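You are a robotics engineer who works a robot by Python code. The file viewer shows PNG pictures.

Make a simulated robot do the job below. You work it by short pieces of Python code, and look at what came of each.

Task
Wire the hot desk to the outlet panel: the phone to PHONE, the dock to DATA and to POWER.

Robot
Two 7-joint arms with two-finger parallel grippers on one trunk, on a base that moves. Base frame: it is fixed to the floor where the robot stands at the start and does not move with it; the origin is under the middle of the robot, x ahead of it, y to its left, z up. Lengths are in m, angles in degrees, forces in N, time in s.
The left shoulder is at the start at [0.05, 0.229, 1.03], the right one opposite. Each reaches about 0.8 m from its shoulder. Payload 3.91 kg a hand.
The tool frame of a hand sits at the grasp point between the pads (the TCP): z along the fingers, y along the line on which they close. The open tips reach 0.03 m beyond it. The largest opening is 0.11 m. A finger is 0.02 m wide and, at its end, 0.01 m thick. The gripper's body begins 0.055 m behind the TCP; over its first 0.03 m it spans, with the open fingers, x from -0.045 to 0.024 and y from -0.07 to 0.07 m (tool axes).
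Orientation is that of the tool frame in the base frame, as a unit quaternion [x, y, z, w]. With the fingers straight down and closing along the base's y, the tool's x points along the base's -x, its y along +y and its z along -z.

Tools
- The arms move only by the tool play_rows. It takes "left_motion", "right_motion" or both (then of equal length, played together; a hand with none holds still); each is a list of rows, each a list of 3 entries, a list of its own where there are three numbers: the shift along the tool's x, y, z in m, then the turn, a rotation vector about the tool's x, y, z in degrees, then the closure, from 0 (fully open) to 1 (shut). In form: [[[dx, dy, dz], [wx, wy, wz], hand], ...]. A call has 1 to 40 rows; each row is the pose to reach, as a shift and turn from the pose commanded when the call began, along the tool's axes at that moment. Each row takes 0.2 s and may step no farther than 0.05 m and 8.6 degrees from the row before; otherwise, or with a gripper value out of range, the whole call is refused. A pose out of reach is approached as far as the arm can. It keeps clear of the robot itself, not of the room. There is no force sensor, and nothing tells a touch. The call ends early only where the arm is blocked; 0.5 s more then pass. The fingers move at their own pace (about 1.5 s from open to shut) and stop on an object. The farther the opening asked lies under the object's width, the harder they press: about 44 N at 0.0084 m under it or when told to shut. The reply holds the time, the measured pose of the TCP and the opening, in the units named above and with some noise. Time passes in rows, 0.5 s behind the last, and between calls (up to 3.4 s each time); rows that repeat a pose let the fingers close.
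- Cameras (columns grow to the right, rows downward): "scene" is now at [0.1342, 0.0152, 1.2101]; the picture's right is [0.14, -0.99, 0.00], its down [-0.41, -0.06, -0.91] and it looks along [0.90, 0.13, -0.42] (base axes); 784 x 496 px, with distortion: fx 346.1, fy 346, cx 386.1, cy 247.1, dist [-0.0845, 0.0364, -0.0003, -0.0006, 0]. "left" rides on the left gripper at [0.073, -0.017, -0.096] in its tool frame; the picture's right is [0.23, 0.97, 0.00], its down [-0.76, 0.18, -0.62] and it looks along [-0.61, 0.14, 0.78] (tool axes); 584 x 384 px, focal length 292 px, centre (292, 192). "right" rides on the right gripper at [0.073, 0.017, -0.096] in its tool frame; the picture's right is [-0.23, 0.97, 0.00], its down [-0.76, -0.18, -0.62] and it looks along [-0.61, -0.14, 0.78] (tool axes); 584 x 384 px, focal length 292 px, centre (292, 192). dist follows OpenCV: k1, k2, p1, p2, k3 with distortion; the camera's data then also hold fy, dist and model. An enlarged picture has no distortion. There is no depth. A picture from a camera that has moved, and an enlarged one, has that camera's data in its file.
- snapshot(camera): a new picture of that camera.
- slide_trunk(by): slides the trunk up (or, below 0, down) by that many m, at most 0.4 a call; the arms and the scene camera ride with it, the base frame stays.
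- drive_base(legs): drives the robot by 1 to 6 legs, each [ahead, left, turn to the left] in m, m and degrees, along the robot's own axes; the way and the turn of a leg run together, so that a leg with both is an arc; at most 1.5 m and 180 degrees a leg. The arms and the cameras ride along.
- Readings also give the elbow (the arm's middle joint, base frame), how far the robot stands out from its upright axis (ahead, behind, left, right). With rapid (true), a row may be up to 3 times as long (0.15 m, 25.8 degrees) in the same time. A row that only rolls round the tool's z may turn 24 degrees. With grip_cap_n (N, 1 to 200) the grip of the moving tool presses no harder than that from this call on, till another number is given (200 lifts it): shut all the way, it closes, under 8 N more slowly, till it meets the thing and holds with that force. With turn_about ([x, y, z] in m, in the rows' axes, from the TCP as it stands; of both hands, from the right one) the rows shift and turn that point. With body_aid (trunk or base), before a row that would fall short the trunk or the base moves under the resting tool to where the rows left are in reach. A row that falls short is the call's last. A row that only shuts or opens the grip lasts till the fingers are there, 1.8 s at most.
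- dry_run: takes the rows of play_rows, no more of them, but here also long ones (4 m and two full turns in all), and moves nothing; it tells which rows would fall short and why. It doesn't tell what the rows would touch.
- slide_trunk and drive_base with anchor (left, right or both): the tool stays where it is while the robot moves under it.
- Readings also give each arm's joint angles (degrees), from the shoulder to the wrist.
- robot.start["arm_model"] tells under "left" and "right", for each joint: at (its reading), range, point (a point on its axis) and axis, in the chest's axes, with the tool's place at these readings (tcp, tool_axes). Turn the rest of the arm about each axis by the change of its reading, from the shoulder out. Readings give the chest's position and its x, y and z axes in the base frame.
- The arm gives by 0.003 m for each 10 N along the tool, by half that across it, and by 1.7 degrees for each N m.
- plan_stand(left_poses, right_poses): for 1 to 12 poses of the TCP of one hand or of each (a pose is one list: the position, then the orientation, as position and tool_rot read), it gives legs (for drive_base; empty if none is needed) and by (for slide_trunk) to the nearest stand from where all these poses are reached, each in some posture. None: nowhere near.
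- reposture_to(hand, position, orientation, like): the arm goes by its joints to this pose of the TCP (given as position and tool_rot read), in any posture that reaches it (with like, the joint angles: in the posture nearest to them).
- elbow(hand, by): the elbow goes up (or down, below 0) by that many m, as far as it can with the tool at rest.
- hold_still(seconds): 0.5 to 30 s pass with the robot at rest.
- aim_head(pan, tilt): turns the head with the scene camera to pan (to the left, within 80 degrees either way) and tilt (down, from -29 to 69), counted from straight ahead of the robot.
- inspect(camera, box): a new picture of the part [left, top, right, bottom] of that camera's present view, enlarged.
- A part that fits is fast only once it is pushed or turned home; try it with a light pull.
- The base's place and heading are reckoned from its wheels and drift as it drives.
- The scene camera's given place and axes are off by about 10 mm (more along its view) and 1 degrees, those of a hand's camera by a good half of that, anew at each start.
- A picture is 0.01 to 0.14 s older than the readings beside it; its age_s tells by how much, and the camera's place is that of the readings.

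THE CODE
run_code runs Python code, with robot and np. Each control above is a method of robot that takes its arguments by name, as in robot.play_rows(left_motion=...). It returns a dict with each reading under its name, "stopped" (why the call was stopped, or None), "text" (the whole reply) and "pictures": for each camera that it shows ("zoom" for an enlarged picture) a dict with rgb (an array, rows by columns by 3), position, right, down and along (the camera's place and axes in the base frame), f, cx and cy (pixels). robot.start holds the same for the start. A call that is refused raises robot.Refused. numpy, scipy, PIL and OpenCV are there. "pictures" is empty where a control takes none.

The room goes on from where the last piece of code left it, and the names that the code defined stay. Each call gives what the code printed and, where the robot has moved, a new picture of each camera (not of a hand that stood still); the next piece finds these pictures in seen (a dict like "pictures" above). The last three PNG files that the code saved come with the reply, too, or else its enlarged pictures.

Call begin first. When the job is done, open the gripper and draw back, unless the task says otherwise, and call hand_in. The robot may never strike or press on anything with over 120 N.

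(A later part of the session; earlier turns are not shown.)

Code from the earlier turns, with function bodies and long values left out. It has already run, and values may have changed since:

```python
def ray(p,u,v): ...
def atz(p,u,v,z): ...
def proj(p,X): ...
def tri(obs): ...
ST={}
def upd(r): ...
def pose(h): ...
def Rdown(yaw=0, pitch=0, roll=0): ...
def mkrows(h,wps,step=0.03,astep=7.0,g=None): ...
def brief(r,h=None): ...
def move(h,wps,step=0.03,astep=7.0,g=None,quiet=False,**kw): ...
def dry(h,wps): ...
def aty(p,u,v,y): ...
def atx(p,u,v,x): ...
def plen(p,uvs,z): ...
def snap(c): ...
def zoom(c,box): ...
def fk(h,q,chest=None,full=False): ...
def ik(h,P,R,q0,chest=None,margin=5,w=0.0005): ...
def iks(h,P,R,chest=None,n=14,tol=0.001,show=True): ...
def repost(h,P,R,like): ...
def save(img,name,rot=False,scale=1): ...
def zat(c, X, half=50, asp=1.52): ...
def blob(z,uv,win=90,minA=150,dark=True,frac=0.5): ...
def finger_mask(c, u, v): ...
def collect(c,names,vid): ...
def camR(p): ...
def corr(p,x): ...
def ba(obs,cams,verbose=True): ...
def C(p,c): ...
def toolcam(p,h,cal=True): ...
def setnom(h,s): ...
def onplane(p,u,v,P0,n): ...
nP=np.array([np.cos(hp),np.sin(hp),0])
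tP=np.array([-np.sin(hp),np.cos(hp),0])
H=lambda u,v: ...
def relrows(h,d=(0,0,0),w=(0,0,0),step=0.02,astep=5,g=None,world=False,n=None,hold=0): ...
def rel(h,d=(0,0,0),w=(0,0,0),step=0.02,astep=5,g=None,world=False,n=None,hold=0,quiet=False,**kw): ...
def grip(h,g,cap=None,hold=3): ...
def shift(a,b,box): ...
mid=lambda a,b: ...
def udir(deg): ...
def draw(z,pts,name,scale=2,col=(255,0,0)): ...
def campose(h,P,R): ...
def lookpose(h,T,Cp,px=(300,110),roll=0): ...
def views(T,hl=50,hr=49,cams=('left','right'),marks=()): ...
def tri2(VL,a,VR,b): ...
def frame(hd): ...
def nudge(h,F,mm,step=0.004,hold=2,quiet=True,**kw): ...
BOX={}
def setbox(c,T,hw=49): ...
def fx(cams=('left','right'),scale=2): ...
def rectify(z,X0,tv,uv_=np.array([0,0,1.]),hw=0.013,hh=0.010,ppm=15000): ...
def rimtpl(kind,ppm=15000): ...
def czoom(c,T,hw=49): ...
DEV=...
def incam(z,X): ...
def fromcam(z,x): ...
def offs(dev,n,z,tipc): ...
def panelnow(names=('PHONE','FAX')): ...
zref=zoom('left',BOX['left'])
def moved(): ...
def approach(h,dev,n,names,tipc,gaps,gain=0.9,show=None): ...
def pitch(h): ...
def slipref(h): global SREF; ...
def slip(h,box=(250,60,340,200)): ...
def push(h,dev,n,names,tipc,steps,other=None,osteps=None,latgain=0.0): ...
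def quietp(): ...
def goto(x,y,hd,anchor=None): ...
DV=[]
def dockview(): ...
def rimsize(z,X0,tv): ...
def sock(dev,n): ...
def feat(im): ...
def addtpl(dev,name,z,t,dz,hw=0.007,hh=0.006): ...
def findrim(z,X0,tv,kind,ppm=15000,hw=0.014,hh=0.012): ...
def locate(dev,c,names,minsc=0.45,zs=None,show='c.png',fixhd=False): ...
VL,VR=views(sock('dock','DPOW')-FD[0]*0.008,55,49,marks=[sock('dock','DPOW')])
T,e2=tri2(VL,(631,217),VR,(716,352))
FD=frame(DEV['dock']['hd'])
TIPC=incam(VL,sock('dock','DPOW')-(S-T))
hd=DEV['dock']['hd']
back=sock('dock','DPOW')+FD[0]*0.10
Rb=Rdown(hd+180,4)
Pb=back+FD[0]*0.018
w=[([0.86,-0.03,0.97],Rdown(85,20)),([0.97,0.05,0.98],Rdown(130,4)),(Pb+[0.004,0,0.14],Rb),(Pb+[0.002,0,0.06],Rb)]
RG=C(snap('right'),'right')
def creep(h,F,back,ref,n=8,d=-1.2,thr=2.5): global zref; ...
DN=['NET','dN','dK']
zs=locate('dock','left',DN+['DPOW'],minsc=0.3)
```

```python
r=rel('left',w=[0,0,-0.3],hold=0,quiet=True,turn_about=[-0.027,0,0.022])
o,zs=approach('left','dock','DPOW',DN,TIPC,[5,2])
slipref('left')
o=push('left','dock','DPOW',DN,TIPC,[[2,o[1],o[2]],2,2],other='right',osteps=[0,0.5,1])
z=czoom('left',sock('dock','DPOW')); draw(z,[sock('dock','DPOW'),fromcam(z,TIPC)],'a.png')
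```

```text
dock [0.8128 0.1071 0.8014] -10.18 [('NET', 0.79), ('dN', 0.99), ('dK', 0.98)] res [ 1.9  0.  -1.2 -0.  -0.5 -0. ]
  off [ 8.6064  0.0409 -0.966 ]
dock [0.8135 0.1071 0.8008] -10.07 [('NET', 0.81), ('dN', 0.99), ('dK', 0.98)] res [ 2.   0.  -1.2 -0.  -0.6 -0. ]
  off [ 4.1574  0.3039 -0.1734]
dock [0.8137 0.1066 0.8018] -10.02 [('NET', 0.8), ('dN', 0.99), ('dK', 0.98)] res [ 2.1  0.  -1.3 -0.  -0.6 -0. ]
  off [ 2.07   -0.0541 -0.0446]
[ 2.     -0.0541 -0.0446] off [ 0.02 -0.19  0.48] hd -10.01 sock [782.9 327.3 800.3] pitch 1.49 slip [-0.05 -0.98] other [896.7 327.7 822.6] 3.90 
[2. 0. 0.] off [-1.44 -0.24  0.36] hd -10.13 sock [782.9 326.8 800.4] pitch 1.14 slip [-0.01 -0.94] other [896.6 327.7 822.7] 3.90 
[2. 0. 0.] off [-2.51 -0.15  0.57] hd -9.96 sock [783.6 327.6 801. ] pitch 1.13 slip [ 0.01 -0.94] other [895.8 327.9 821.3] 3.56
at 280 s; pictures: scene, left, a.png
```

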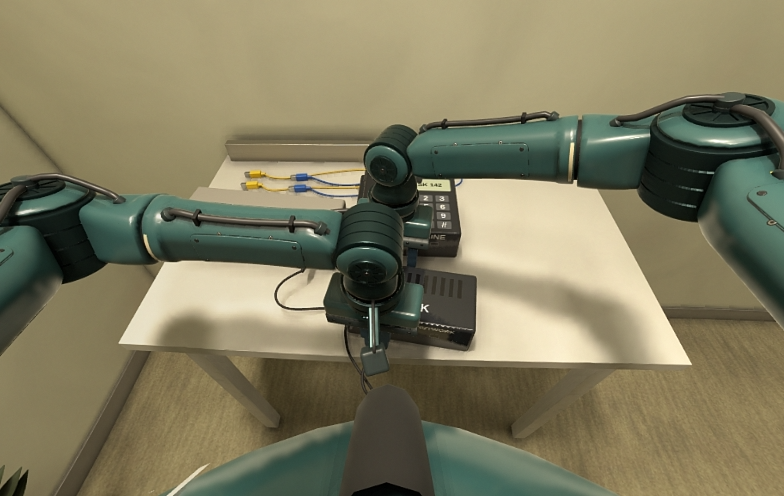

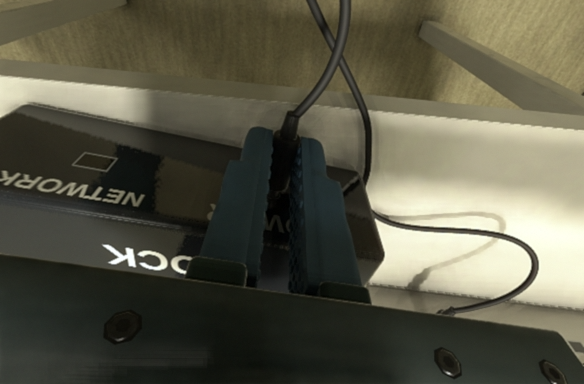

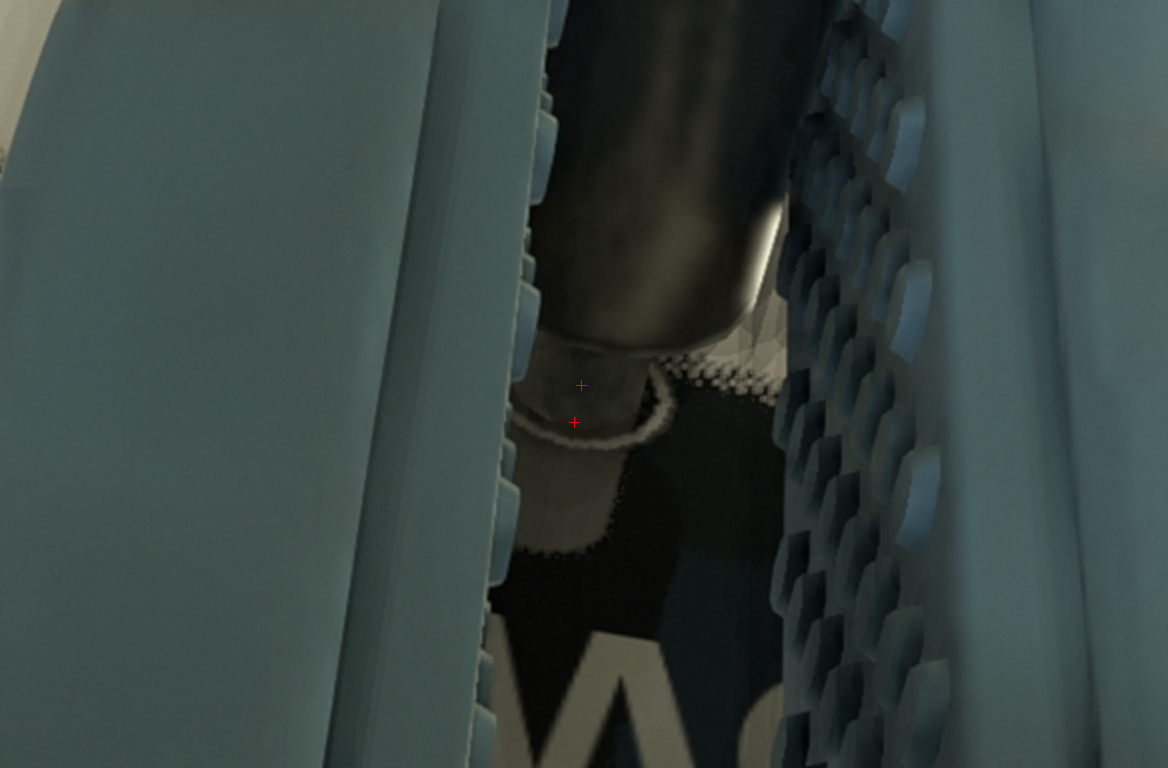

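```python
cur=(DEV['dock']['o'].copy(),DEV['dock']['hd'])
v=DV[4]; locate('dock','left',['NET','DPOW'],zs={n:v[n][0] for n in v},show=None)
addtpl('dock','dW',v['NET'][0],-0.003,0.0185,hh=0.005)
DEV['dock']['o'],DEV['dock']['hd']=cur
DN=['NET','dN','dW']
o=push('left','dock','DPOW',DN,TIPC,[[2,0,0.3],2,2,2,2,1.5],other='right',osteps=[1,1,1,1,1,1])
z=czoom('left',sock('dock','DPOW')); draw(z,[sock('dock','DPOW'),fromcam(z,TIPC)],'a.png')
```

```text
dock [0.8141 0.1072 0.8   ] -10.55 [('NET', 0.86), ('DPOW', 0.69)] res [ 0.  0. -0. -0.]
[2.  0.  0.3] off [-3.28 -0.24  0.31] hd -10.33 sock [783.8 326.8 800.4] pitch 0.8 slip [ 0.03 -1.  ] other [896.2 326.9 821.5] 3.56 
[2. 0. 0.] off [-4.35 -0.16  0.53] hd -10.16 sock [783.1 326.8 801. ] pitch 0.68 slip [-0.02 -1.15] other [895.4 326.2 821.8] 3.32 
[2. 0. 0.] off [-5.05 -0.17  0.51] hd -10.14 sock [783.7 327.2 800.7] pitch 0.68 slip [-0.03 -1.14] other [895.4 326.5 821.7] 3.58 
[2. 0. 0.] off [-8.49 -0.08  0.65] hd -10.12 sock [783.2 327.3 801.2] pitch 0.68 slip [ 0.05 -1.04] other [895.4 326.  821.4] 3.36 
[2. 0. 0.] off [-9.54 -0.02  0.74] hd -10.03 sock [782.5 325.1 802.6] pitch 0.44 slip [ 0.05 -1.04] other [895.  326.1 822.2] 3.25 
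[1.5 0.  0. ] off [-9.25 -0.15  0.47] hd -10.17 sock [783.1 326.3 801. ] pitch 0.22 slip [-0.11 -1.41] other [895.4 326.5 822.4] 3.02
at 286 s; pictures: scene, left, a.png
```

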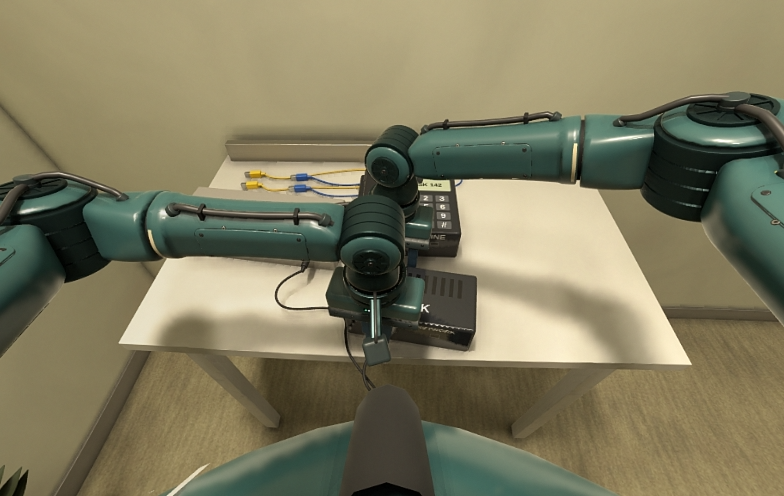

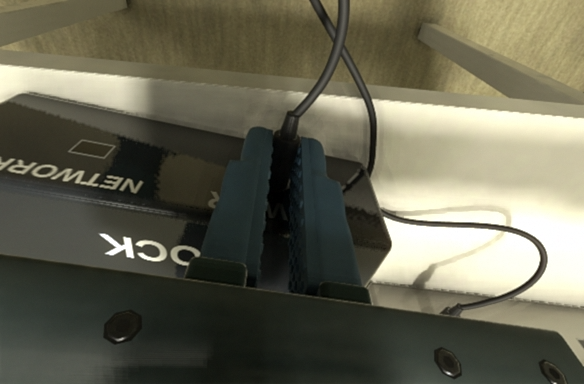

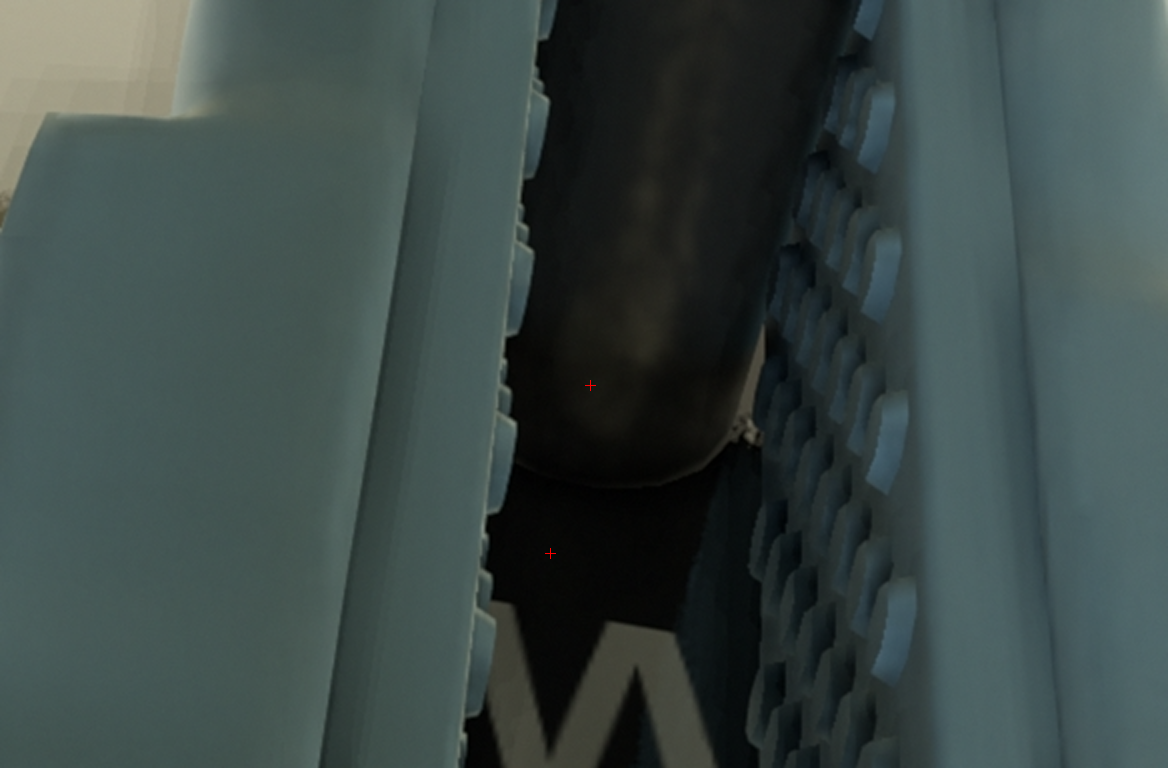

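```python
o=push('left','dock','DPOW',DN,TIPC,[-3,-3,-1.5,-1.5,-1],other='right',osteps=[-4,-4,-4,0,0])
```

```text
[-3.  0.  0.] off [-9.26 -0.17  0.42] hd -10.3 sock [782.5 329.2 799.7] pitch 0.69 slip [-0.04 -1.1 ] other [895.4 329.2 821.8] 3.71 
[-3.  0.  0.] off [-9.35 -0.1   0.58] hd -10.21 sock [782.  329.6 802. ] pitch 1.15 slip [ 0.04 -1.  ] other [895.3 331.5 821.7] 4.28 
[-1.5  0.   0. ] off [-9.35 -0.08  0.54] hd -9.92 sock [780.8 330.  800.8] pitch 1.38 slip [ 0.1  -0.95] other [899.5 330.8 823.2] 4.28 
[-1.5  0.   0. ] off [-9.2  -0.11  0.45] hd -9.59 sock [779.7 329.3 800.4] pitch 1.37 slip [ 0.11 -0.89] other [899.7 330.6 823.3] 4.28 
[-1.  0.  0.] off [-9.02 -0.17  0.28] hd -9.46 sock [778.5 330.1 801.7] pitch 1.25 slip [ 0.05 -0.96] other [899.7 330.6 823.3] 4.28
at 292 s; pictures: scene, right, left, 802_zoom.png, 804_zoom.png, 805_zoom.png
```

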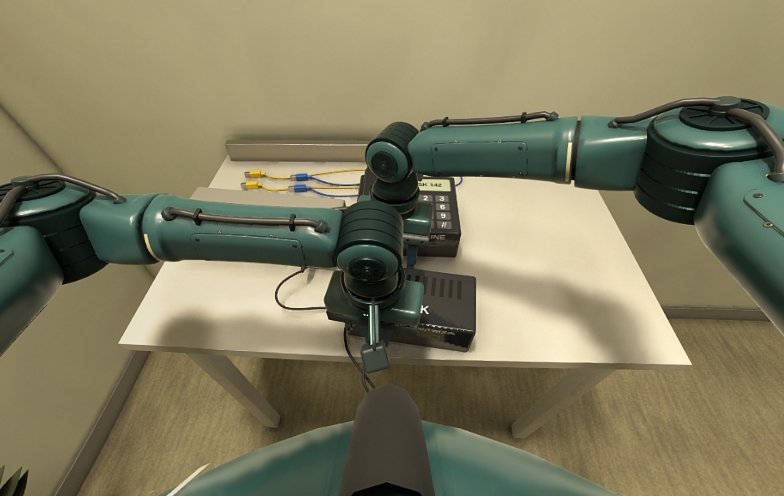

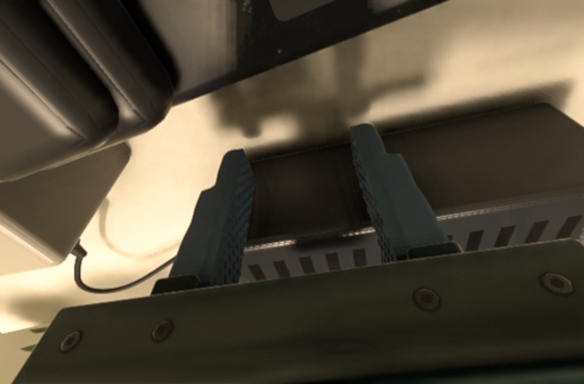

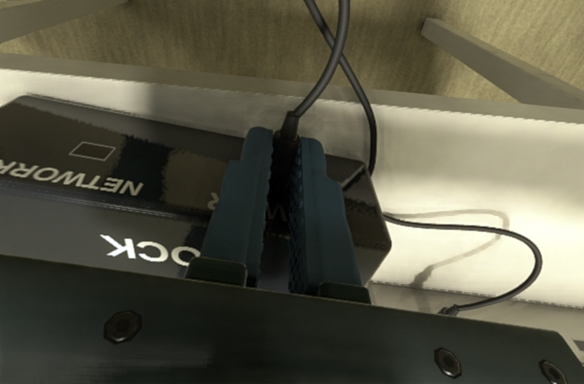

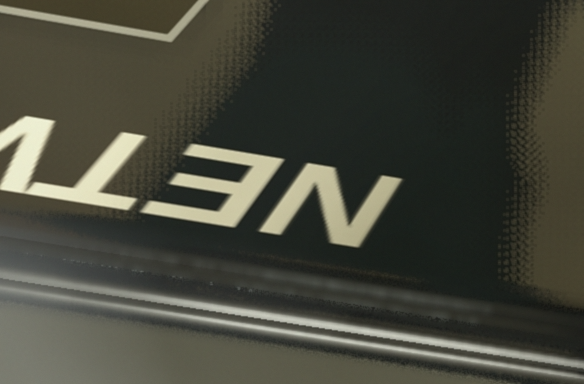

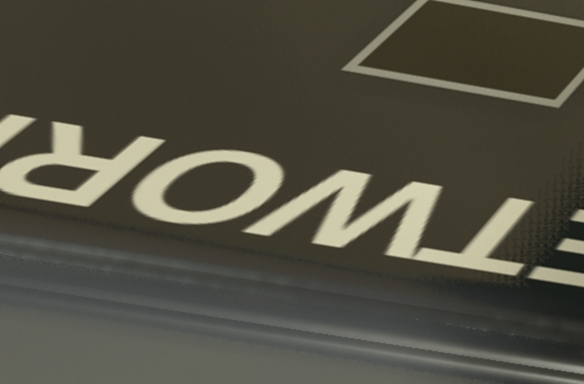

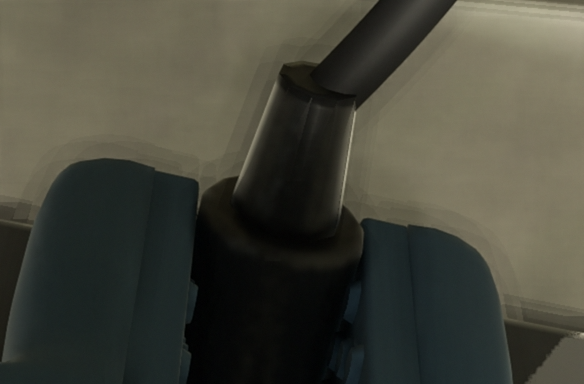

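```python
o=push('left','dock','DPOW',DN,TIPC,[5,-1.5])
r=grip('left',0.72,hold=3)
r=rel('left',[0.003,0,-0.05],step=0.01)
z=czoom('left',sock('dock','DPOW')-FD[0]*0.015,80); draw(z,[],'a.png')
r=rel('right',FD[0]*0.004,world=True,quiet=True)
r=rel('right',[0,0,0.15],world=True)
r=move('right',[([0.95,0.0,1.0],Rdown(110)),([0.90,-0.10,1.0],Rdown(70))],quiet=True)
r=move('left',[([0.80,0.22,0.96],Rdown(0)),([0.90,0.42,0.98],Rdown(45))],quiet=True)
```

```text
[5. 0. 0.] off [-9.25 -0.15  0.58] hd -10.69 sock [787.3 320.6 801.8] pitch 1.25 slip [ 0.19 -0.82]  
[-1.5  0.   0. ] off [-8.98 -0.32  0.17] hd -10.89 sock [786.4 319.9 799.7] pitch 1.48 slip [ 0.04 -0.35]  
left [0.8121, 0.1873, 0.8249] [0.09, 0.996, 0.0, 0.013] w 0.0306 q [74.2, 20.0, -94.1, 111.0, 71.2, -86.5, 81.5] el [0.7983, 0.4883, 1.036]
t 295.3 stopped None base [0.4661, 0.1728, 0.0] chest [0.4638, 0.1702, 1.1204]
left [0.8107, 0.1885, 0.8746] [0.09, 0.996, 0.0, 0.013] w 0.0306 q [78.7, 20.3, -90.0, 114.1, 77.3, -90.6, 83.0] el [0.8049, 0.4905, 1.0643]
t 296.9 stopped None base [0.4661, 0.1728, 0.0] chest [0.4624, 0.1698, 1.1228]
right [0.9476, 0.1693, 0.9696] [0.995, -0.089, -0.037, -0.005] w 0.0494 q [99.5, 11.4, -97.2, 77.4, 104.5, -87.8, -104.6] el [0.8162, -0.0992, 1.1712]
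t 300.1 stopped None base [0.4661, 0.1728, 0.0] chest [0.4624, 0.1699, 1.1228]
at 307 s; pictures: scene, right, left, a.png
```

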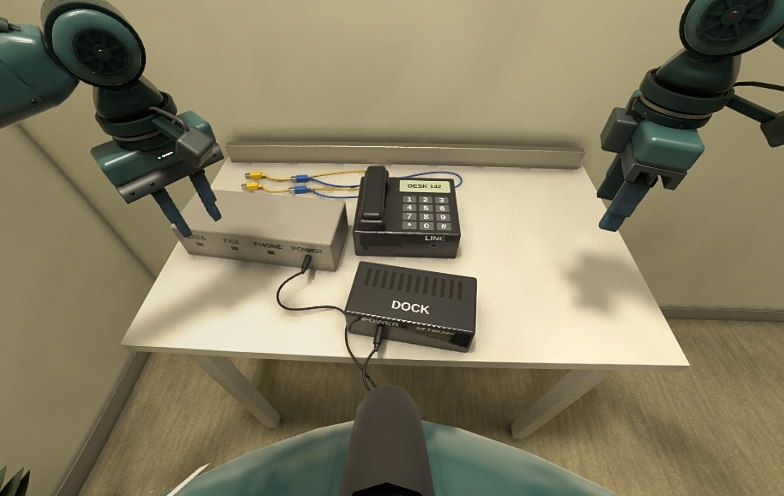

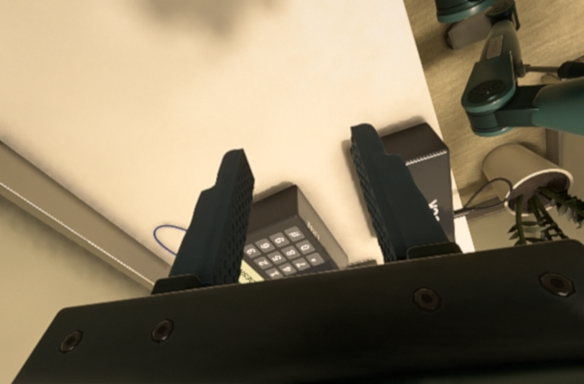

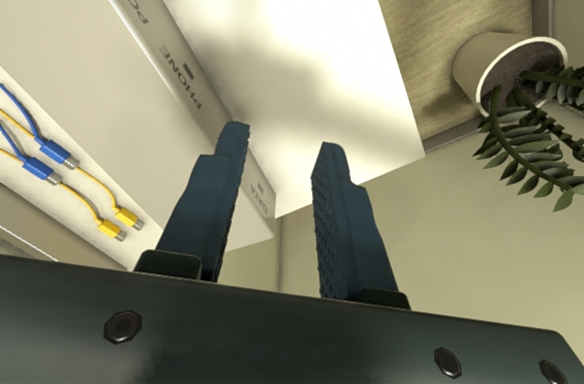

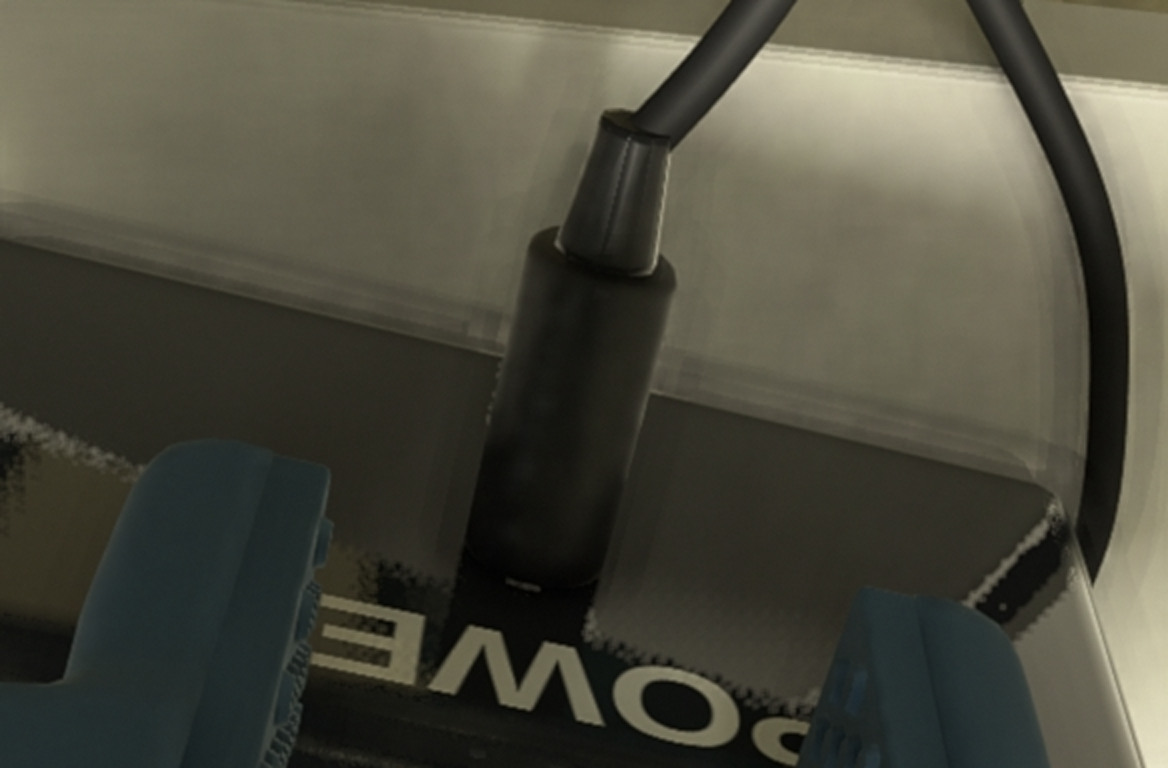

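```python
r=goto(0.55,0.24,-18)
for P in ([1.175,0.375,0.80],[1.215,0.378,0.80],[1.23,0.485,0.795]):
    q,e=ik('left',np.array(P),Rdown(90),ST['left_joint angles']);print(P,q.round(),round(e,4))
w=[([1.15,0.40,0.93],Rdown(0)),([1.18,0.40,0.87],Rdown(0))]
dry('left',w)
r=move('left',w,g=0.2)
upd(robot.hold_still(seconds=0.5))
BA_=czoom('left',[1.195,0.38,0.772],110); save(BA_,'a.png',scale=2)
```

```text
left [1.0379, 0.3408, 0.9802] [-0.235, 0.972, 0.001, -0.003] w 0.0306 q [86.3, 54.8, -77.0, 108.3, 91.4, -100.3, 98.3] el [0.92, 0.6129, 1.1174]
right [0.8784, -0.1534, 1.0] [-0.442, 0.897, -0.002, 0.002] w 0.0494 q [113.6, 58.4, -107.4, 107.9, 102.3, -88.9, -22.3] el [0.6074, -0.2865, 1.1908]
t 308.3 stopped None base [0.5476, 0.2379, -17.4] chest [0.5469, 0.2381, 1.1245]
[1.175, 0.375, 0.8] [ 71.  42. -82.  66.  79. -80. 132.] 0.0
[1.215, 0.378, 0.8] [ 72.  35. -80.  49.  79. -80. 122.] 0.0
[1.23, 0.485, 0.795] [ 70.  41. -75.  41.  79. -79. 107.] 0.0
every row is in reach
left [1.1775, 0.4007, 0.8698] [0.001, 1.0, -0.001, 0.001] w 0.0882 q [76.7, 47.7, -80.6, 71.5, 81.7, -86.4, 40.9] el [0.9382, 0.5813, 1.0788]
t 310.8 stopped None base [0.548, 0.2381, -17.4] chest [0.548, 0.2387, 1.128]
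at 311 s; pictures: scene, right, left, a.png
```

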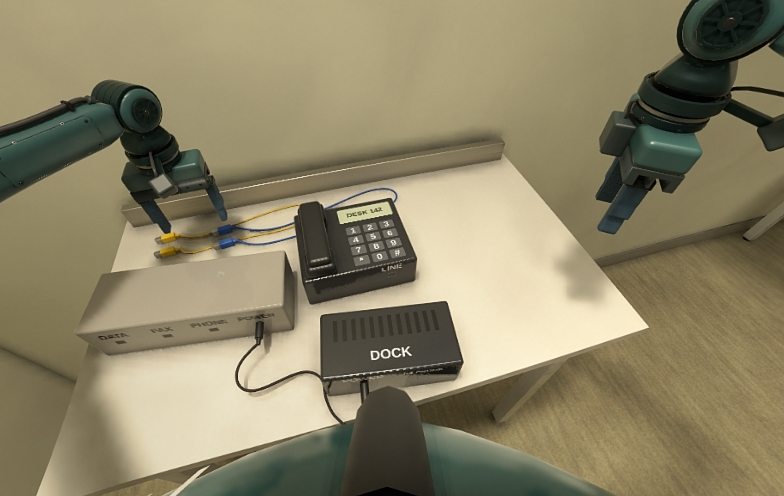

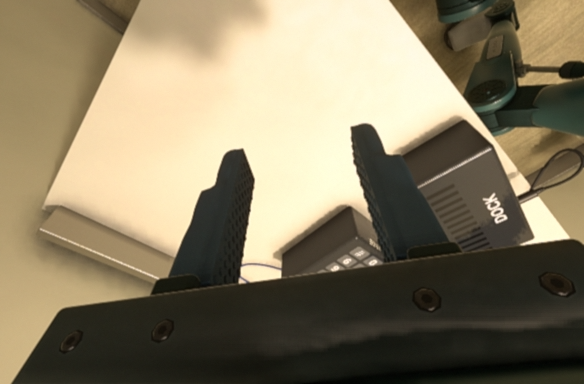

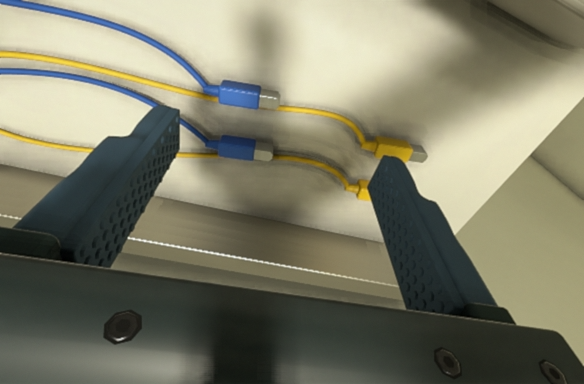

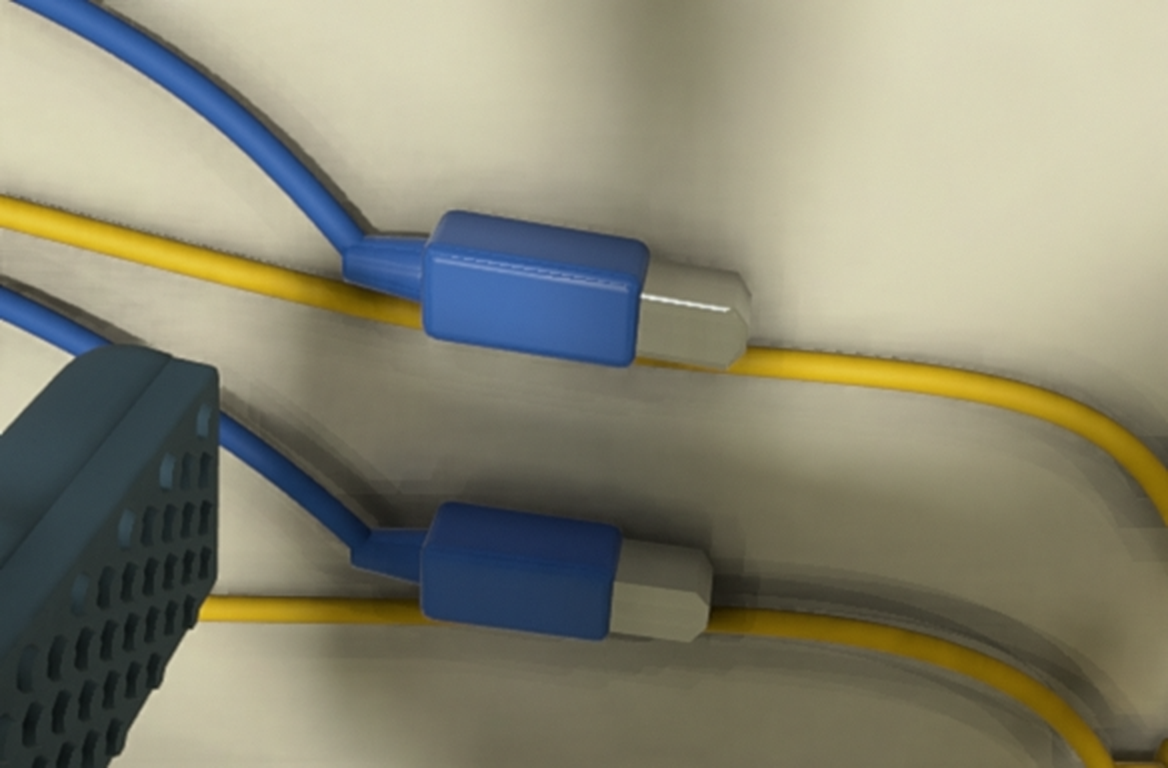

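```python
LA=C(snap('left'),'left')
a=atz(LA,250,214,0.763); print('rail foot',a); b=onplane(LA,250,259,a,udir(-2.2)); print('rail top',b); print('rail back',atz(LA,250,273,b[2]))
print('wall by scene?')
r=move('left',[([1.185,0.39,0.85],Rdown(92))])
upd(robot.hold_still(seconds=0.5))
BB=czoom('left',[1.195,0.375,0.772],110); save(BB,'a.png',scale=2)
```

```text
rail foot [1.2948 0.3945 0.763 ]
rail top [1.2951 0.4004 0.812 ]
rail back [1.3129 0.4031 0.812 ]
wall by scene?
left [1.1871, 0.3899, 0.8502] [0.721, -0.693, -0.001, 0.0] w 0.0882 q [75.0, 44.2, -79.3, 66.7, 80.1, -86.1, 131.8] el [0.9425, 0.5666, 1.0653]
t 314.5 stopped None base [0.548, 0.2381, -17.4] chest [0.5481, 0.2398, 1.1233]
at 315 s; pictures: scene, left, a.png
```

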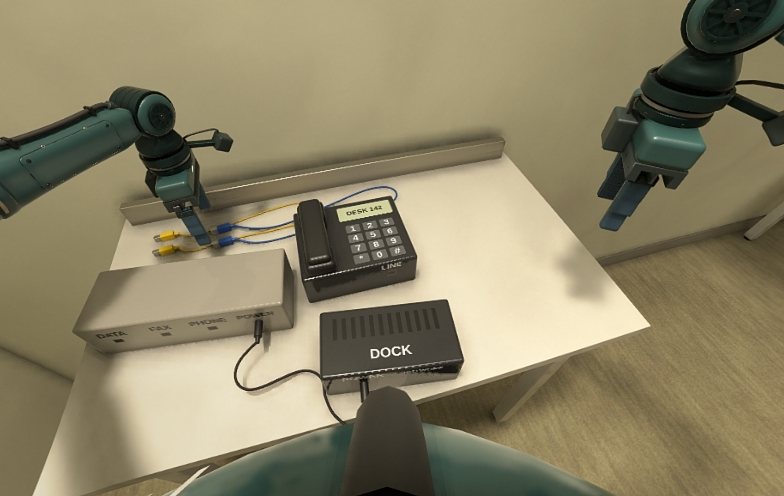

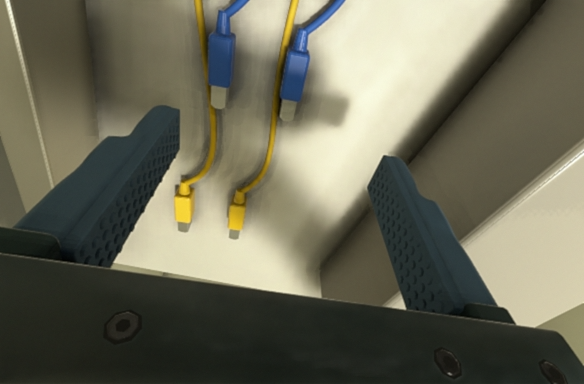

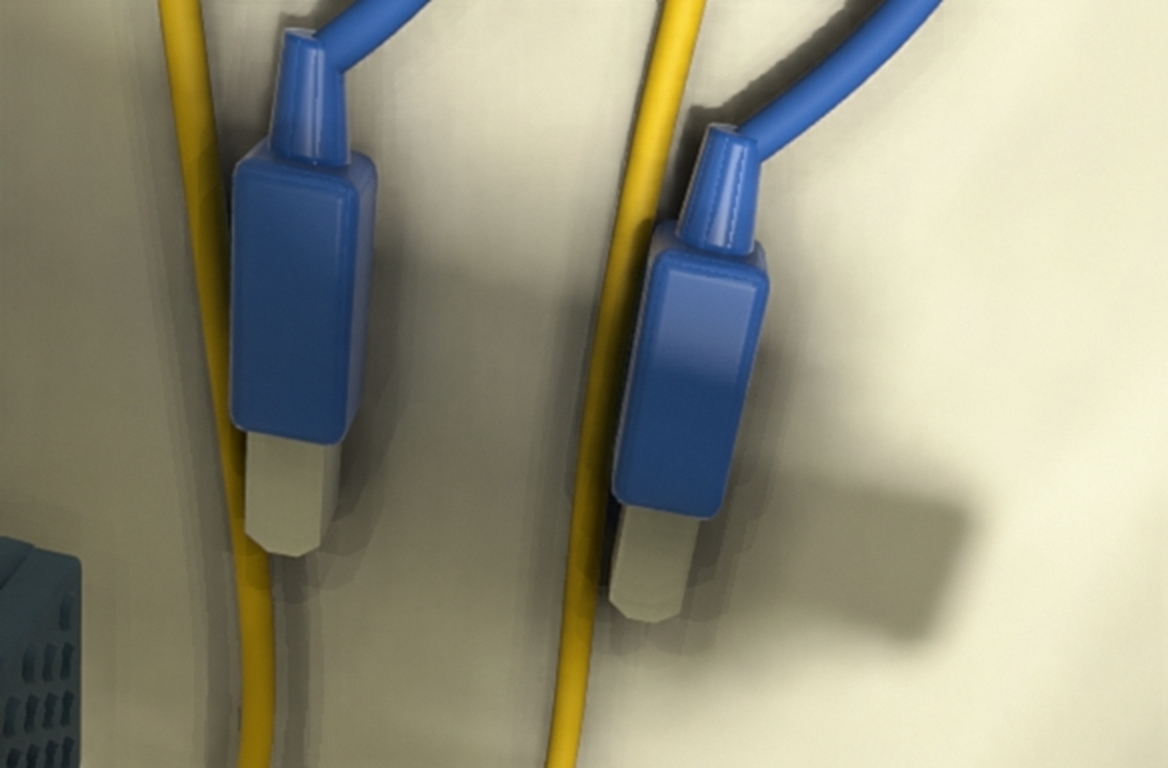

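```python
def t2(a,b): return tri([(BA_,*H(*a)),(BB,*H(*b))])
# near plug, top face corners (rounded)
pts={'rear-near':((428,247),(769,277)),'rear-far':((424,335),(648,255)),'front-near':((641,277),(718,520)),'front-far':((634,367),(613,501)),'tip-near':((729,310),(682,612)),'tip-far':((724,371),(610,600))}
Q={}
for n,(a,b) in pts.items(): Q[n],e=t2(a,b); print(n,Q[n],round(e[0]*1000,2))
print('w',np.linalg.norm(Q['rear-near']-Q['rear-far']),'tipw',np.linalg.norm(Q['tip-near']-Q['tip-far']),'len',np.linalg.norm(Q['rear-near']-Q['front-near']))
d=Q['front-near']-Q['rear-near']; ya=np.degrees(np.arctan2(d[1],d[0])); print(ya)
print('body bottom',onplane(BA_,*H(649,241),Q['front-near'],udir(ya+90)),'tip bottom',onplane(BA_,*H(738,271),Q['tip-near'],udir(ya+90)))
r=move('left',[([1.205,0.475,0.85],Rdown(92))],quiet=True); upd(robot.hold_still(seconds=0.5))
YB=czoom('left',[1.215,0.485,0.772],110); save(YB,'a.png',scale=2)
r=move('left',[([1.20,0.49,0.85],Rdown(0))],quiet=True); upd(robot.hold_still(seconds=0.5))
YA=czoom('left',[1.215,0.485,0.772],110); save(YA,'b.png',scale=2)
```

```text
rear-near [1.1806 0.3595 0.776 ] 0.55
rear-far [1.1919 0.3604 0.7755] 0.11
front-near [1.1782 0.3841 0.7757] 0.5
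front-far [1.1894 0.3852 0.7754] 0.43
tip-near [1.1792 0.3948 0.7767] 0.55
tip-far [1.187  0.3958 0.776 ] 0.46
w 0.0113792427400793 tipw 0.00797297575417174 len 0.024636864144701075
95.49058055363085
body bottom [1.1782 0.3843 0.7646] tip bottom [1.1791 0.3957 0.7649]
at 320 s; pictures: scene, left, a.png, b.png
```

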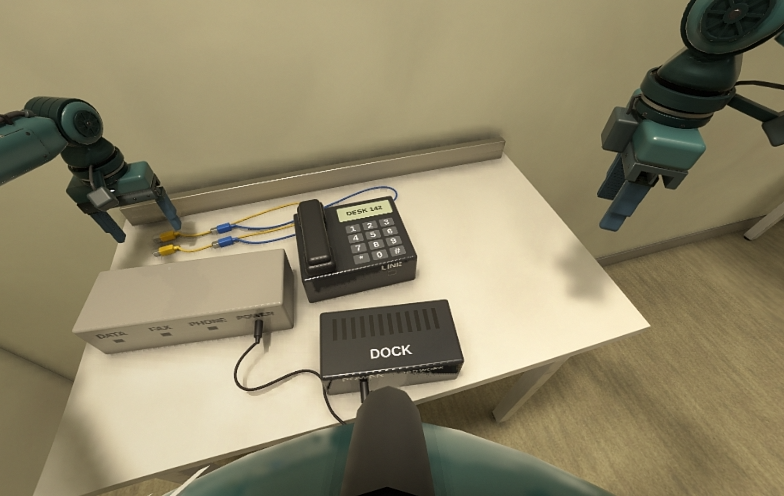

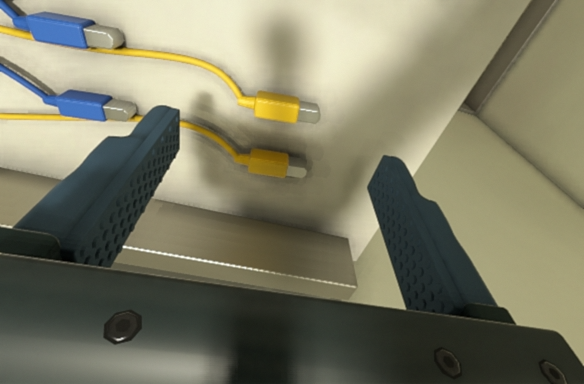

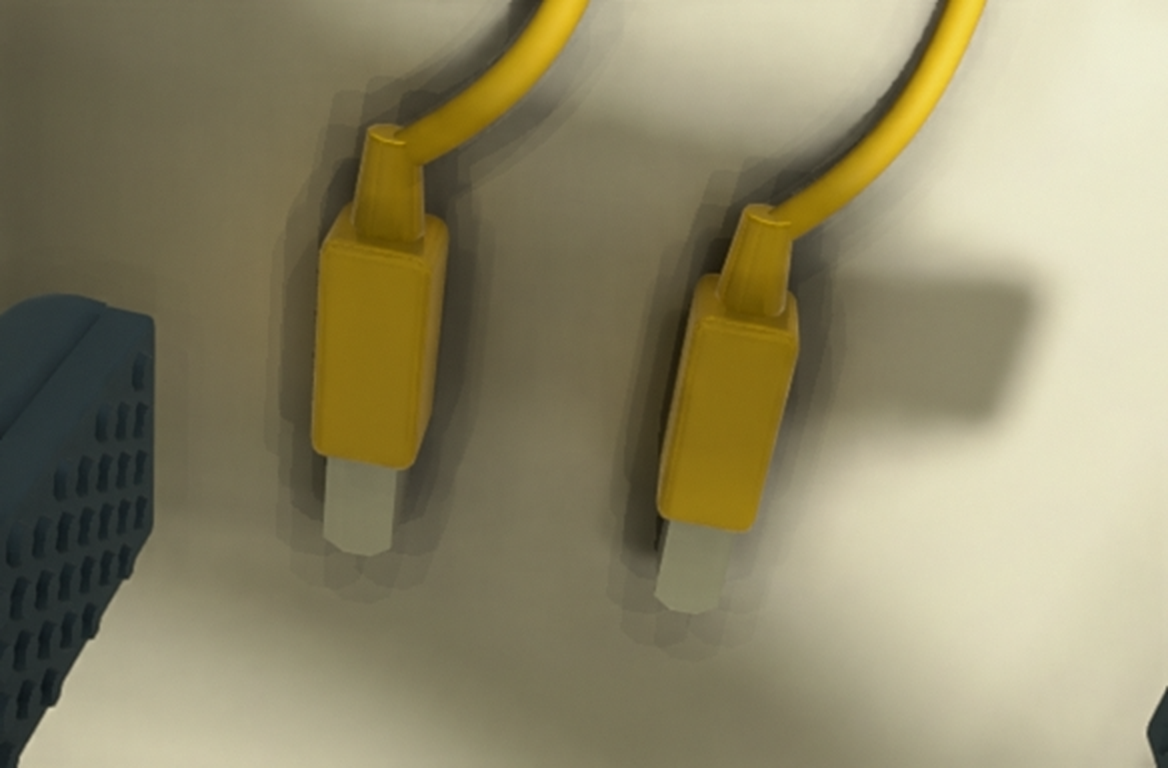

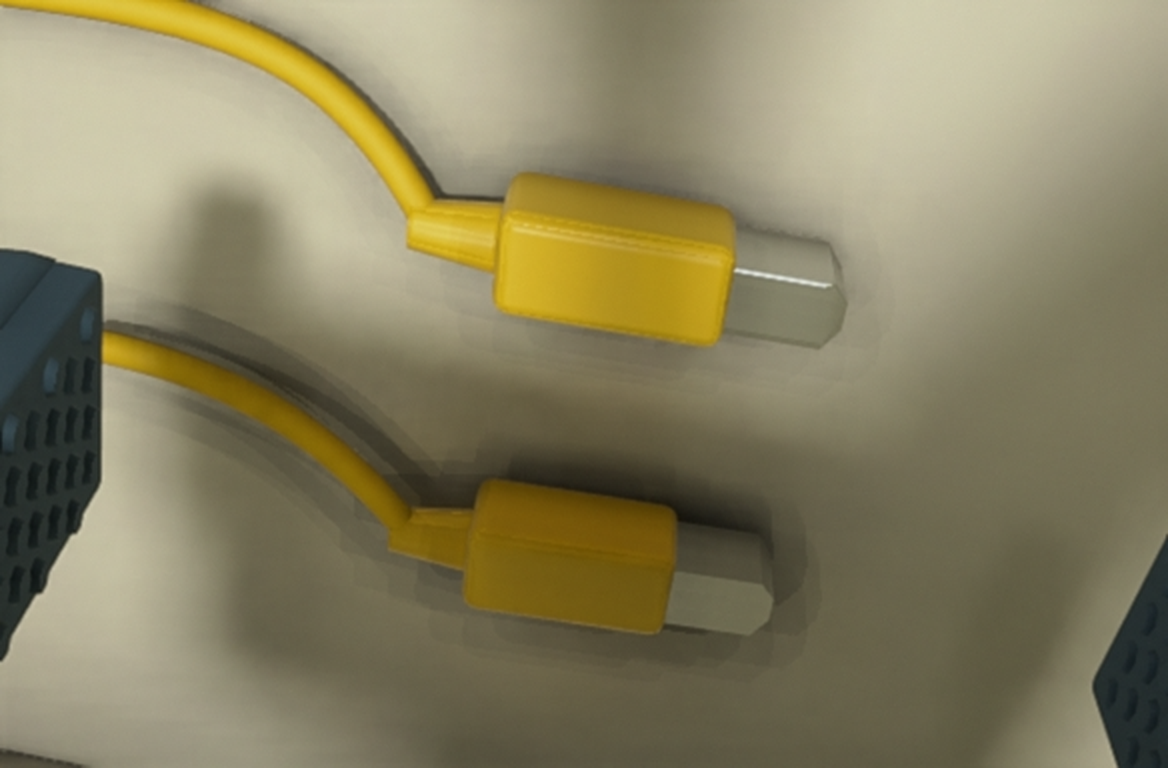

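```python
def segdist(p,a,b):
    t=np.clip((p-a)@(b-a)/((b-a)@(b-a)),0,1); return np.linalg.norm(p-a-t*(b-a))
for ch in ([0.57,0.30,1.125,0],[0.57,0.33,1.125,-8],[0.56,0.33,1.125,0]):
    print(ch)
    ql,e=ik('left',np.array([1.0,0.445,1.0]),Rdown(0,0,-90),[60,60,-60,100,80,-60,-40],ch); print(' L hand',ql.round(),round(e,4),fk('left',ql,ch,True)[2][3].round(2))
    qr,e=ik('right',np.array([0.98,0.42,1.025]),Rdown(0),[90,10,-100,80,90,-80,80],ch); print(' R hand',qr.round(),round(e,4))
    qr,e=ik('right',np.array([0.975,0.522,0.825]),Rdown(-8),[90,0,-100,60,90,-80,80],ch); print(' R DATA',qr.round(),round(e,4))
    pr=fk('right',qr,ch,True)[2]
    for R in (Rdown(-188,4),Rdown(-188,4,20),Rdown(-188,15,25)):
        ql,e=ik('left',np.array([1.122,0.50,0.822]),R,[80,50,-90,80,80,-80,-140],ch); pl=fk('left',ql,ch,True)[2]
        print(' L back',ql.round(),round(e,4),pl[3].round(2),pl[5].round(2),'clear',round(min(segdist(pr[5]+[0,0,-s],pl[3],pl[5]) for s in(0,0.05,0.1)),3))
```

```text
[0.57, 0.3, 1.125, 0]
 L hand [ 20.  32.  -7. 102. 120. -78.  27.] 0.0 [0.73 0.69 0.88]
 R hand [107.  -7. -94.  75. 108. -89.  81.] 0.0
 R DATA [ 72. -18. -90.  62.  72. -80.  88.] 0.0332
 L back [  79.   30.  -93.   68.   87.  -82. -150.] 0.0 [0.89 0.67 1.07] [1.14 0.5  1.01] clear 0.117
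 L back [  70.   34.  -76.   63.   95.  -81. -163.] 0.0 [0.87 0.69 1.04] [1.14 0.56 1.  ] clear 0.152
 L back [  65.   27.  -64.   52.   90.  -96. -167.] 0.0141 [0.88 0.65 1.01] [1.17 0.56 0.99] clear 0.144
[0.57, 0.33, 1.125, -8]
 L hand [ 10.  33.   3. 111. 118. -74.  30.] 0.0 [0.74 0.71 0.87]
 R hand [107. -11. -93.  72. 108. -89.  75.] 0.0
 R DATA [ 71. -18. -90.  67.  70. -79.  85.] 0.0466
 L back [  79.   40.  -93.   78.   86.  -81. -142.] 0.0 [0.92 0.7  1.07] [1.14 0.5  1.01] clear 0.15
 L back [  66.   45.  -75.   75.   94.  -79. -155.] 0.0 [0.89 0.72 1.04] [1.14 0.56 1.  ] clear 0.187
 L back [  67.   38.  -73.   60.  102.  -90. -165.] 0.0 [0.91 0.69 1.03] [1.18 0.57 0.99] clear 0.193
[0.56, 0.33, 1.125, 0]
 L hand [ 23.  29. -11. 102. 117. -75.  28.] 0.0 [0.73 0.7  0.88]
 R hand [108.  -1. -95.  79. 108. -88.  79.] 0.0
 R DATA [ 73. -18. -90.  59.  73. -83.  85.] 0.014
 L back [  79.   24.  -93.   63.   87.  -83. -149.] 0.0 [0.9  0.67 1.07] [1.14 0.5  1.01] clear 0.095
 L back [  70.   29.  -77.   60.   94.  -81. -162.] 0.0 [0.88 0.69 1.04] [1.14 0.56 1.  ] clear 0.129
 L back [  67.   22.  -65.   48.   90.  -95. -167.] 0.0128 [0.88 0.66 1.02] [1.17 0.57 0.99] clear 0.122
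at 320 s; pictures: none, as the robot has not moved
```

```python
for ch in ([0.54,0.33,1.15,8],[0.55,0.33,1.15,12],[0.54,0.36,1.15,5],[0.52,0.38,1.15,5],[0.52,0.40,1.15,0],[0.55,0.30,1.15,15]):
    qr,e=ik('right',np.array([0.978,0.522,0.825]),Rdown(-8),[90,0,-100,60,90,-80,80],ch); print(ch,' R DATA',qr.round(),round(e,4))
    pr=fk('right',qr,ch,True)[2]
    for R in (Rdown(-188,4),Rdown(-188,4,20),Rdown(-98,20,0)):
        ql,e=ik('left',np.array([1.122,0.505,0.822]),R,[80,50,-90,80,80,-80,-100],ch); pl=fk('left',ql,ch,True)[2]
        print('   L back',ql.round(),round(e,4),pl[3].round(2),pl[5].round(2),'clear',round(min(segdist(pr[5]+[0,0,-s],pl[3],pl[5]) for s in(0,0.05,0.1)),3))
```

```text
[0.54, 0.33, 1.15, 8]  R DATA [ 73. -13. -92.  54.  75. -82.  85.] 0.0
   L back [  76.    2.  -88.   32.   82.  -83. -165.] 0.0 [0.86 0.6  1.07] [1.14 0.5  1.01] clear 0.043
   L back [  71.   12.  -78.   42.   90.  -79. -167.] 0.0197 [0.84 0.65 1.06] [1.12 0.56 1.01] clear 0.081
   L back [ 71.  10. -74.  36.  89. -79. -84.] 0.0 [0.84 0.64 1.05] [1.13 0.57 1.  ] clear 0.082
[0.55, 0.33, 1.15, 12]  R DATA [ 74.  -6. -93.  63.  76. -82.  91.] 0.0
   L back [  78.   -4.  -97.   29.   90.  -80. -167.] 0.0018 [0.85 0.59 1.08] [1.13 0.5  1.01] clear 0.043
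   L back [  72.    8.  -80.   41.   90.  -79. -167.] 0.023 [0.84 0.65 1.06] [1.12 0.56 1.01] clear 0.078
   L back [ 71.   3. -75.  31.  89. -79. -87.] 0.0 [0.84 0.63 1.05] [1.13 0.57 1.  ] clear 0.076
[0.54, 0.36, 1.15, 5]  R DATA [ 73. -11. -93.  59.  75. -82.  84.] 0.0
   L back [  76.    5.  -89.   39.   83.  -82. -159.] 0.0 [0.87 0.63 1.07] [1.14 0.5  1.01] clear 0.057
   L back [  71.   12.  -76.   42.   90.  -80. -167.] 0.0086 [0.86 0.66 1.05] [1.13 0.56 1.  ] clear 0.093
   L back [ 70.  14. -75.  44.  89. -77. -78.] 0.0 [0.85 0.67 1.05] [1.13 0.57 1.  ] clear 0.097
[0.52, 0.38, 1.15, 5]  R DATA [ 74.  -8. -92.  59.  76. -82.  81.] 0.0
   L back [  77.   -6.  -95.   20.   90.  -80. -167.] 0.0027 [0.85 0.59 1.08] [1.13 0.5  1.01] clear 0.042
   L back [  72.    7.  -77.   35.   90.  -78. -167.] 0.0178 [0.84 0.66 1.06] [1.12 0.56 1.01] clear 0.086
   L back [ 71.   4. -72.  28.  87. -78. -84.] 0.0 [0.84 0.64 1.06] [1.13 0.57 1.  ] clear 0.084
[0.52, 0.4, 1.15, 0]  R DATA [ 73. -11. -92.  57.  75. -82.  78.] 0.0
   L back [  75.    4.  -87.   34.   82.  -83. -158.] 0.0 [0.87 0.63 1.07] [1.14 0.5  1.01] clear 0.059
   L back [  71.   11.  -75.   37.   90.  -80. -167.] 0.0044 [0.86 0.67 1.05] [1.14 0.57 1.  ] clear 0.099
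   L back [ 69.  14. -74.  42.  88. -76. -75.] 0.0 [0.86 0.69 1.05] [1.13 0.57 1.  ] clear 0.104
[0.55, 0.3, 1.15, 15]  R DATA [ 73.  -9. -92.  58.  76. -82.  91.] 0.0
   L back [  78.   -3.  -98.   31.   90.  -78. -167.] 0.0119 [0.84 0.58 1.09] [1.12 0.5  1.01] clear 0.037
   L back [  73.    7.  -81.   41.   90.  -77. -167.] 0.035 [0.82 0.63 1.06] [1.11 0.55 1.01] clear 0.065
   L back [  75.   -7.  -76.    8.   92.  -80. -101.] 0.0003 [0.84 0.55 1.07] [1.13 0.57 1.  ] clear 0.046
at 320 s; pictures: none, as the robot has not moved
```

```python
Sda=np.array([0.9965,0.52,0.80])
for ch in ([0.56,0.33,1.14,0],[0.55,0.34,1.14,3],[0.56,0.32,1.14,5],[0.55,0.31,1.14,0]):
  for pt in (15,25):
    Ri=Rdown(-8,pt); Pi=Sda-nP*0.02-Ri.apply([0,0,0.02])
    qr,e=ik('right',Pi,Ri,[90,0,-100,60,90,-80,80],ch); pr=fk('right',qr,ch,True)[2]
    R=Rdown(-98,28,0); Pb_=Sda+nP*0.127+tP*0.01-R.apply([0,0,0.02])
    ql,e2=ik('left',Pb_,R,[80,50,-90,80,80,-80,-100],ch); pl=fk('left',ql,ch,True)[2]
    ax=Ri.apply([0,0,1.])
    print(ch,pt,qr.round(),round(e,4),ql.round(),round(e2,4),'clear',round(min(segdist(pr[5]+ax*s,pl[3],pl[5]) for s in(0,0.05,0.1)),3))
```

```text
[0.56, 0.33, 1.14, 0] 15 [ 66. -18. -90.  66.  51. -86.  93.] 0.0133 [ 64.  33. -70.  58.  97. -77. -80.] 0.0 clear 0.165
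[0.56, 0.33, 1.14, 0] 25 [ 62. -18. -90.  71.  37. -90.  97.] 0.0144 [ 64.  33. -70.  58.  97. -77. -80.] 0.0 clear 0.175
[0.55, 0.34, 1.14, 3] 15 [ 70. -16. -94.  64.  57. -85.  95.] 0.0 [ 66.  24. -70.  49.  95. -78. -83.] 0.0 clear 0.136
[0.55, 0.34, 1.14, 3] 25 [ 67. -17. -94.  69.  44. -89. 100.] 0.0 [ 66.  24. -70.  49.  95. -78. -83.] 0.0 clear 0.144
[0.56, 0.32, 1.14, 5] 15 [ 70. -18. -93.  63.  57. -86.  97.] 0.0 [ 67.  24. -71.  49.  96. -79. -85.] 0.0 clear 0.131
[0.56, 0.32, 1.14, 5] 25 [ 63. -18. -90.  68.  39. -92.  99.] 0.0017 [ 67.  24. -71.  49.  96. -79. -85.] 0.0 clear 0.139
[0.55, 0.31, 1.14, 0] 15 [ 67. -18. -90.  65.  52. -82.  92.] 0.0288 [ 65.  32. -69.  53.  97. -79. -84.] 0.0 clear 0.172
[0.55, 0.31, 1.14, 0] 25 [ 62. -18. -90.  69.  37. -86.  96.] 0.0295 [ 65.  32. -69.  53.  97. -79. -84.] 0.0 clear 0.179
at 320 s; pictures: none, as the robot has not moved
```

```python
hh=-17; Hp=np.array([0.96,0.25,1.0]); u=udir(hh)
RL=Rdown(hh,0,-90); PL=Hp+u*0.002-RL.apply([0,0,0.026])
RR=Rdown(hh,10); PR=Hp-u*0.0215-RR.apply([0,0,0.022])
rl=mkrows('left',[([1.15,0.45,1.0],Rdown(0)),([1.0,0.35,1.03],Rdown(hh,0,-45)),(PL,RL)],0.1,20,g=0.9)
rr=mkrows('right',[([0.9,0.1,1.08],Rdown(20,10)),(PR+[0,0,0.05],RR),(PR,RR)],0.1,20,g=0.72)
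n=len(rl); rl2=rl+[rl[-1]]*len(rr); rr2=[[[0,0,0],[0,0,0],0.72]]*n+rr
print(len(rl2)); print(robot.dry_run(left_motion=rl2,right_motion=rr2)['text'])
```

```text
14
every row is in reach
at 320 s; pictures: scene
```

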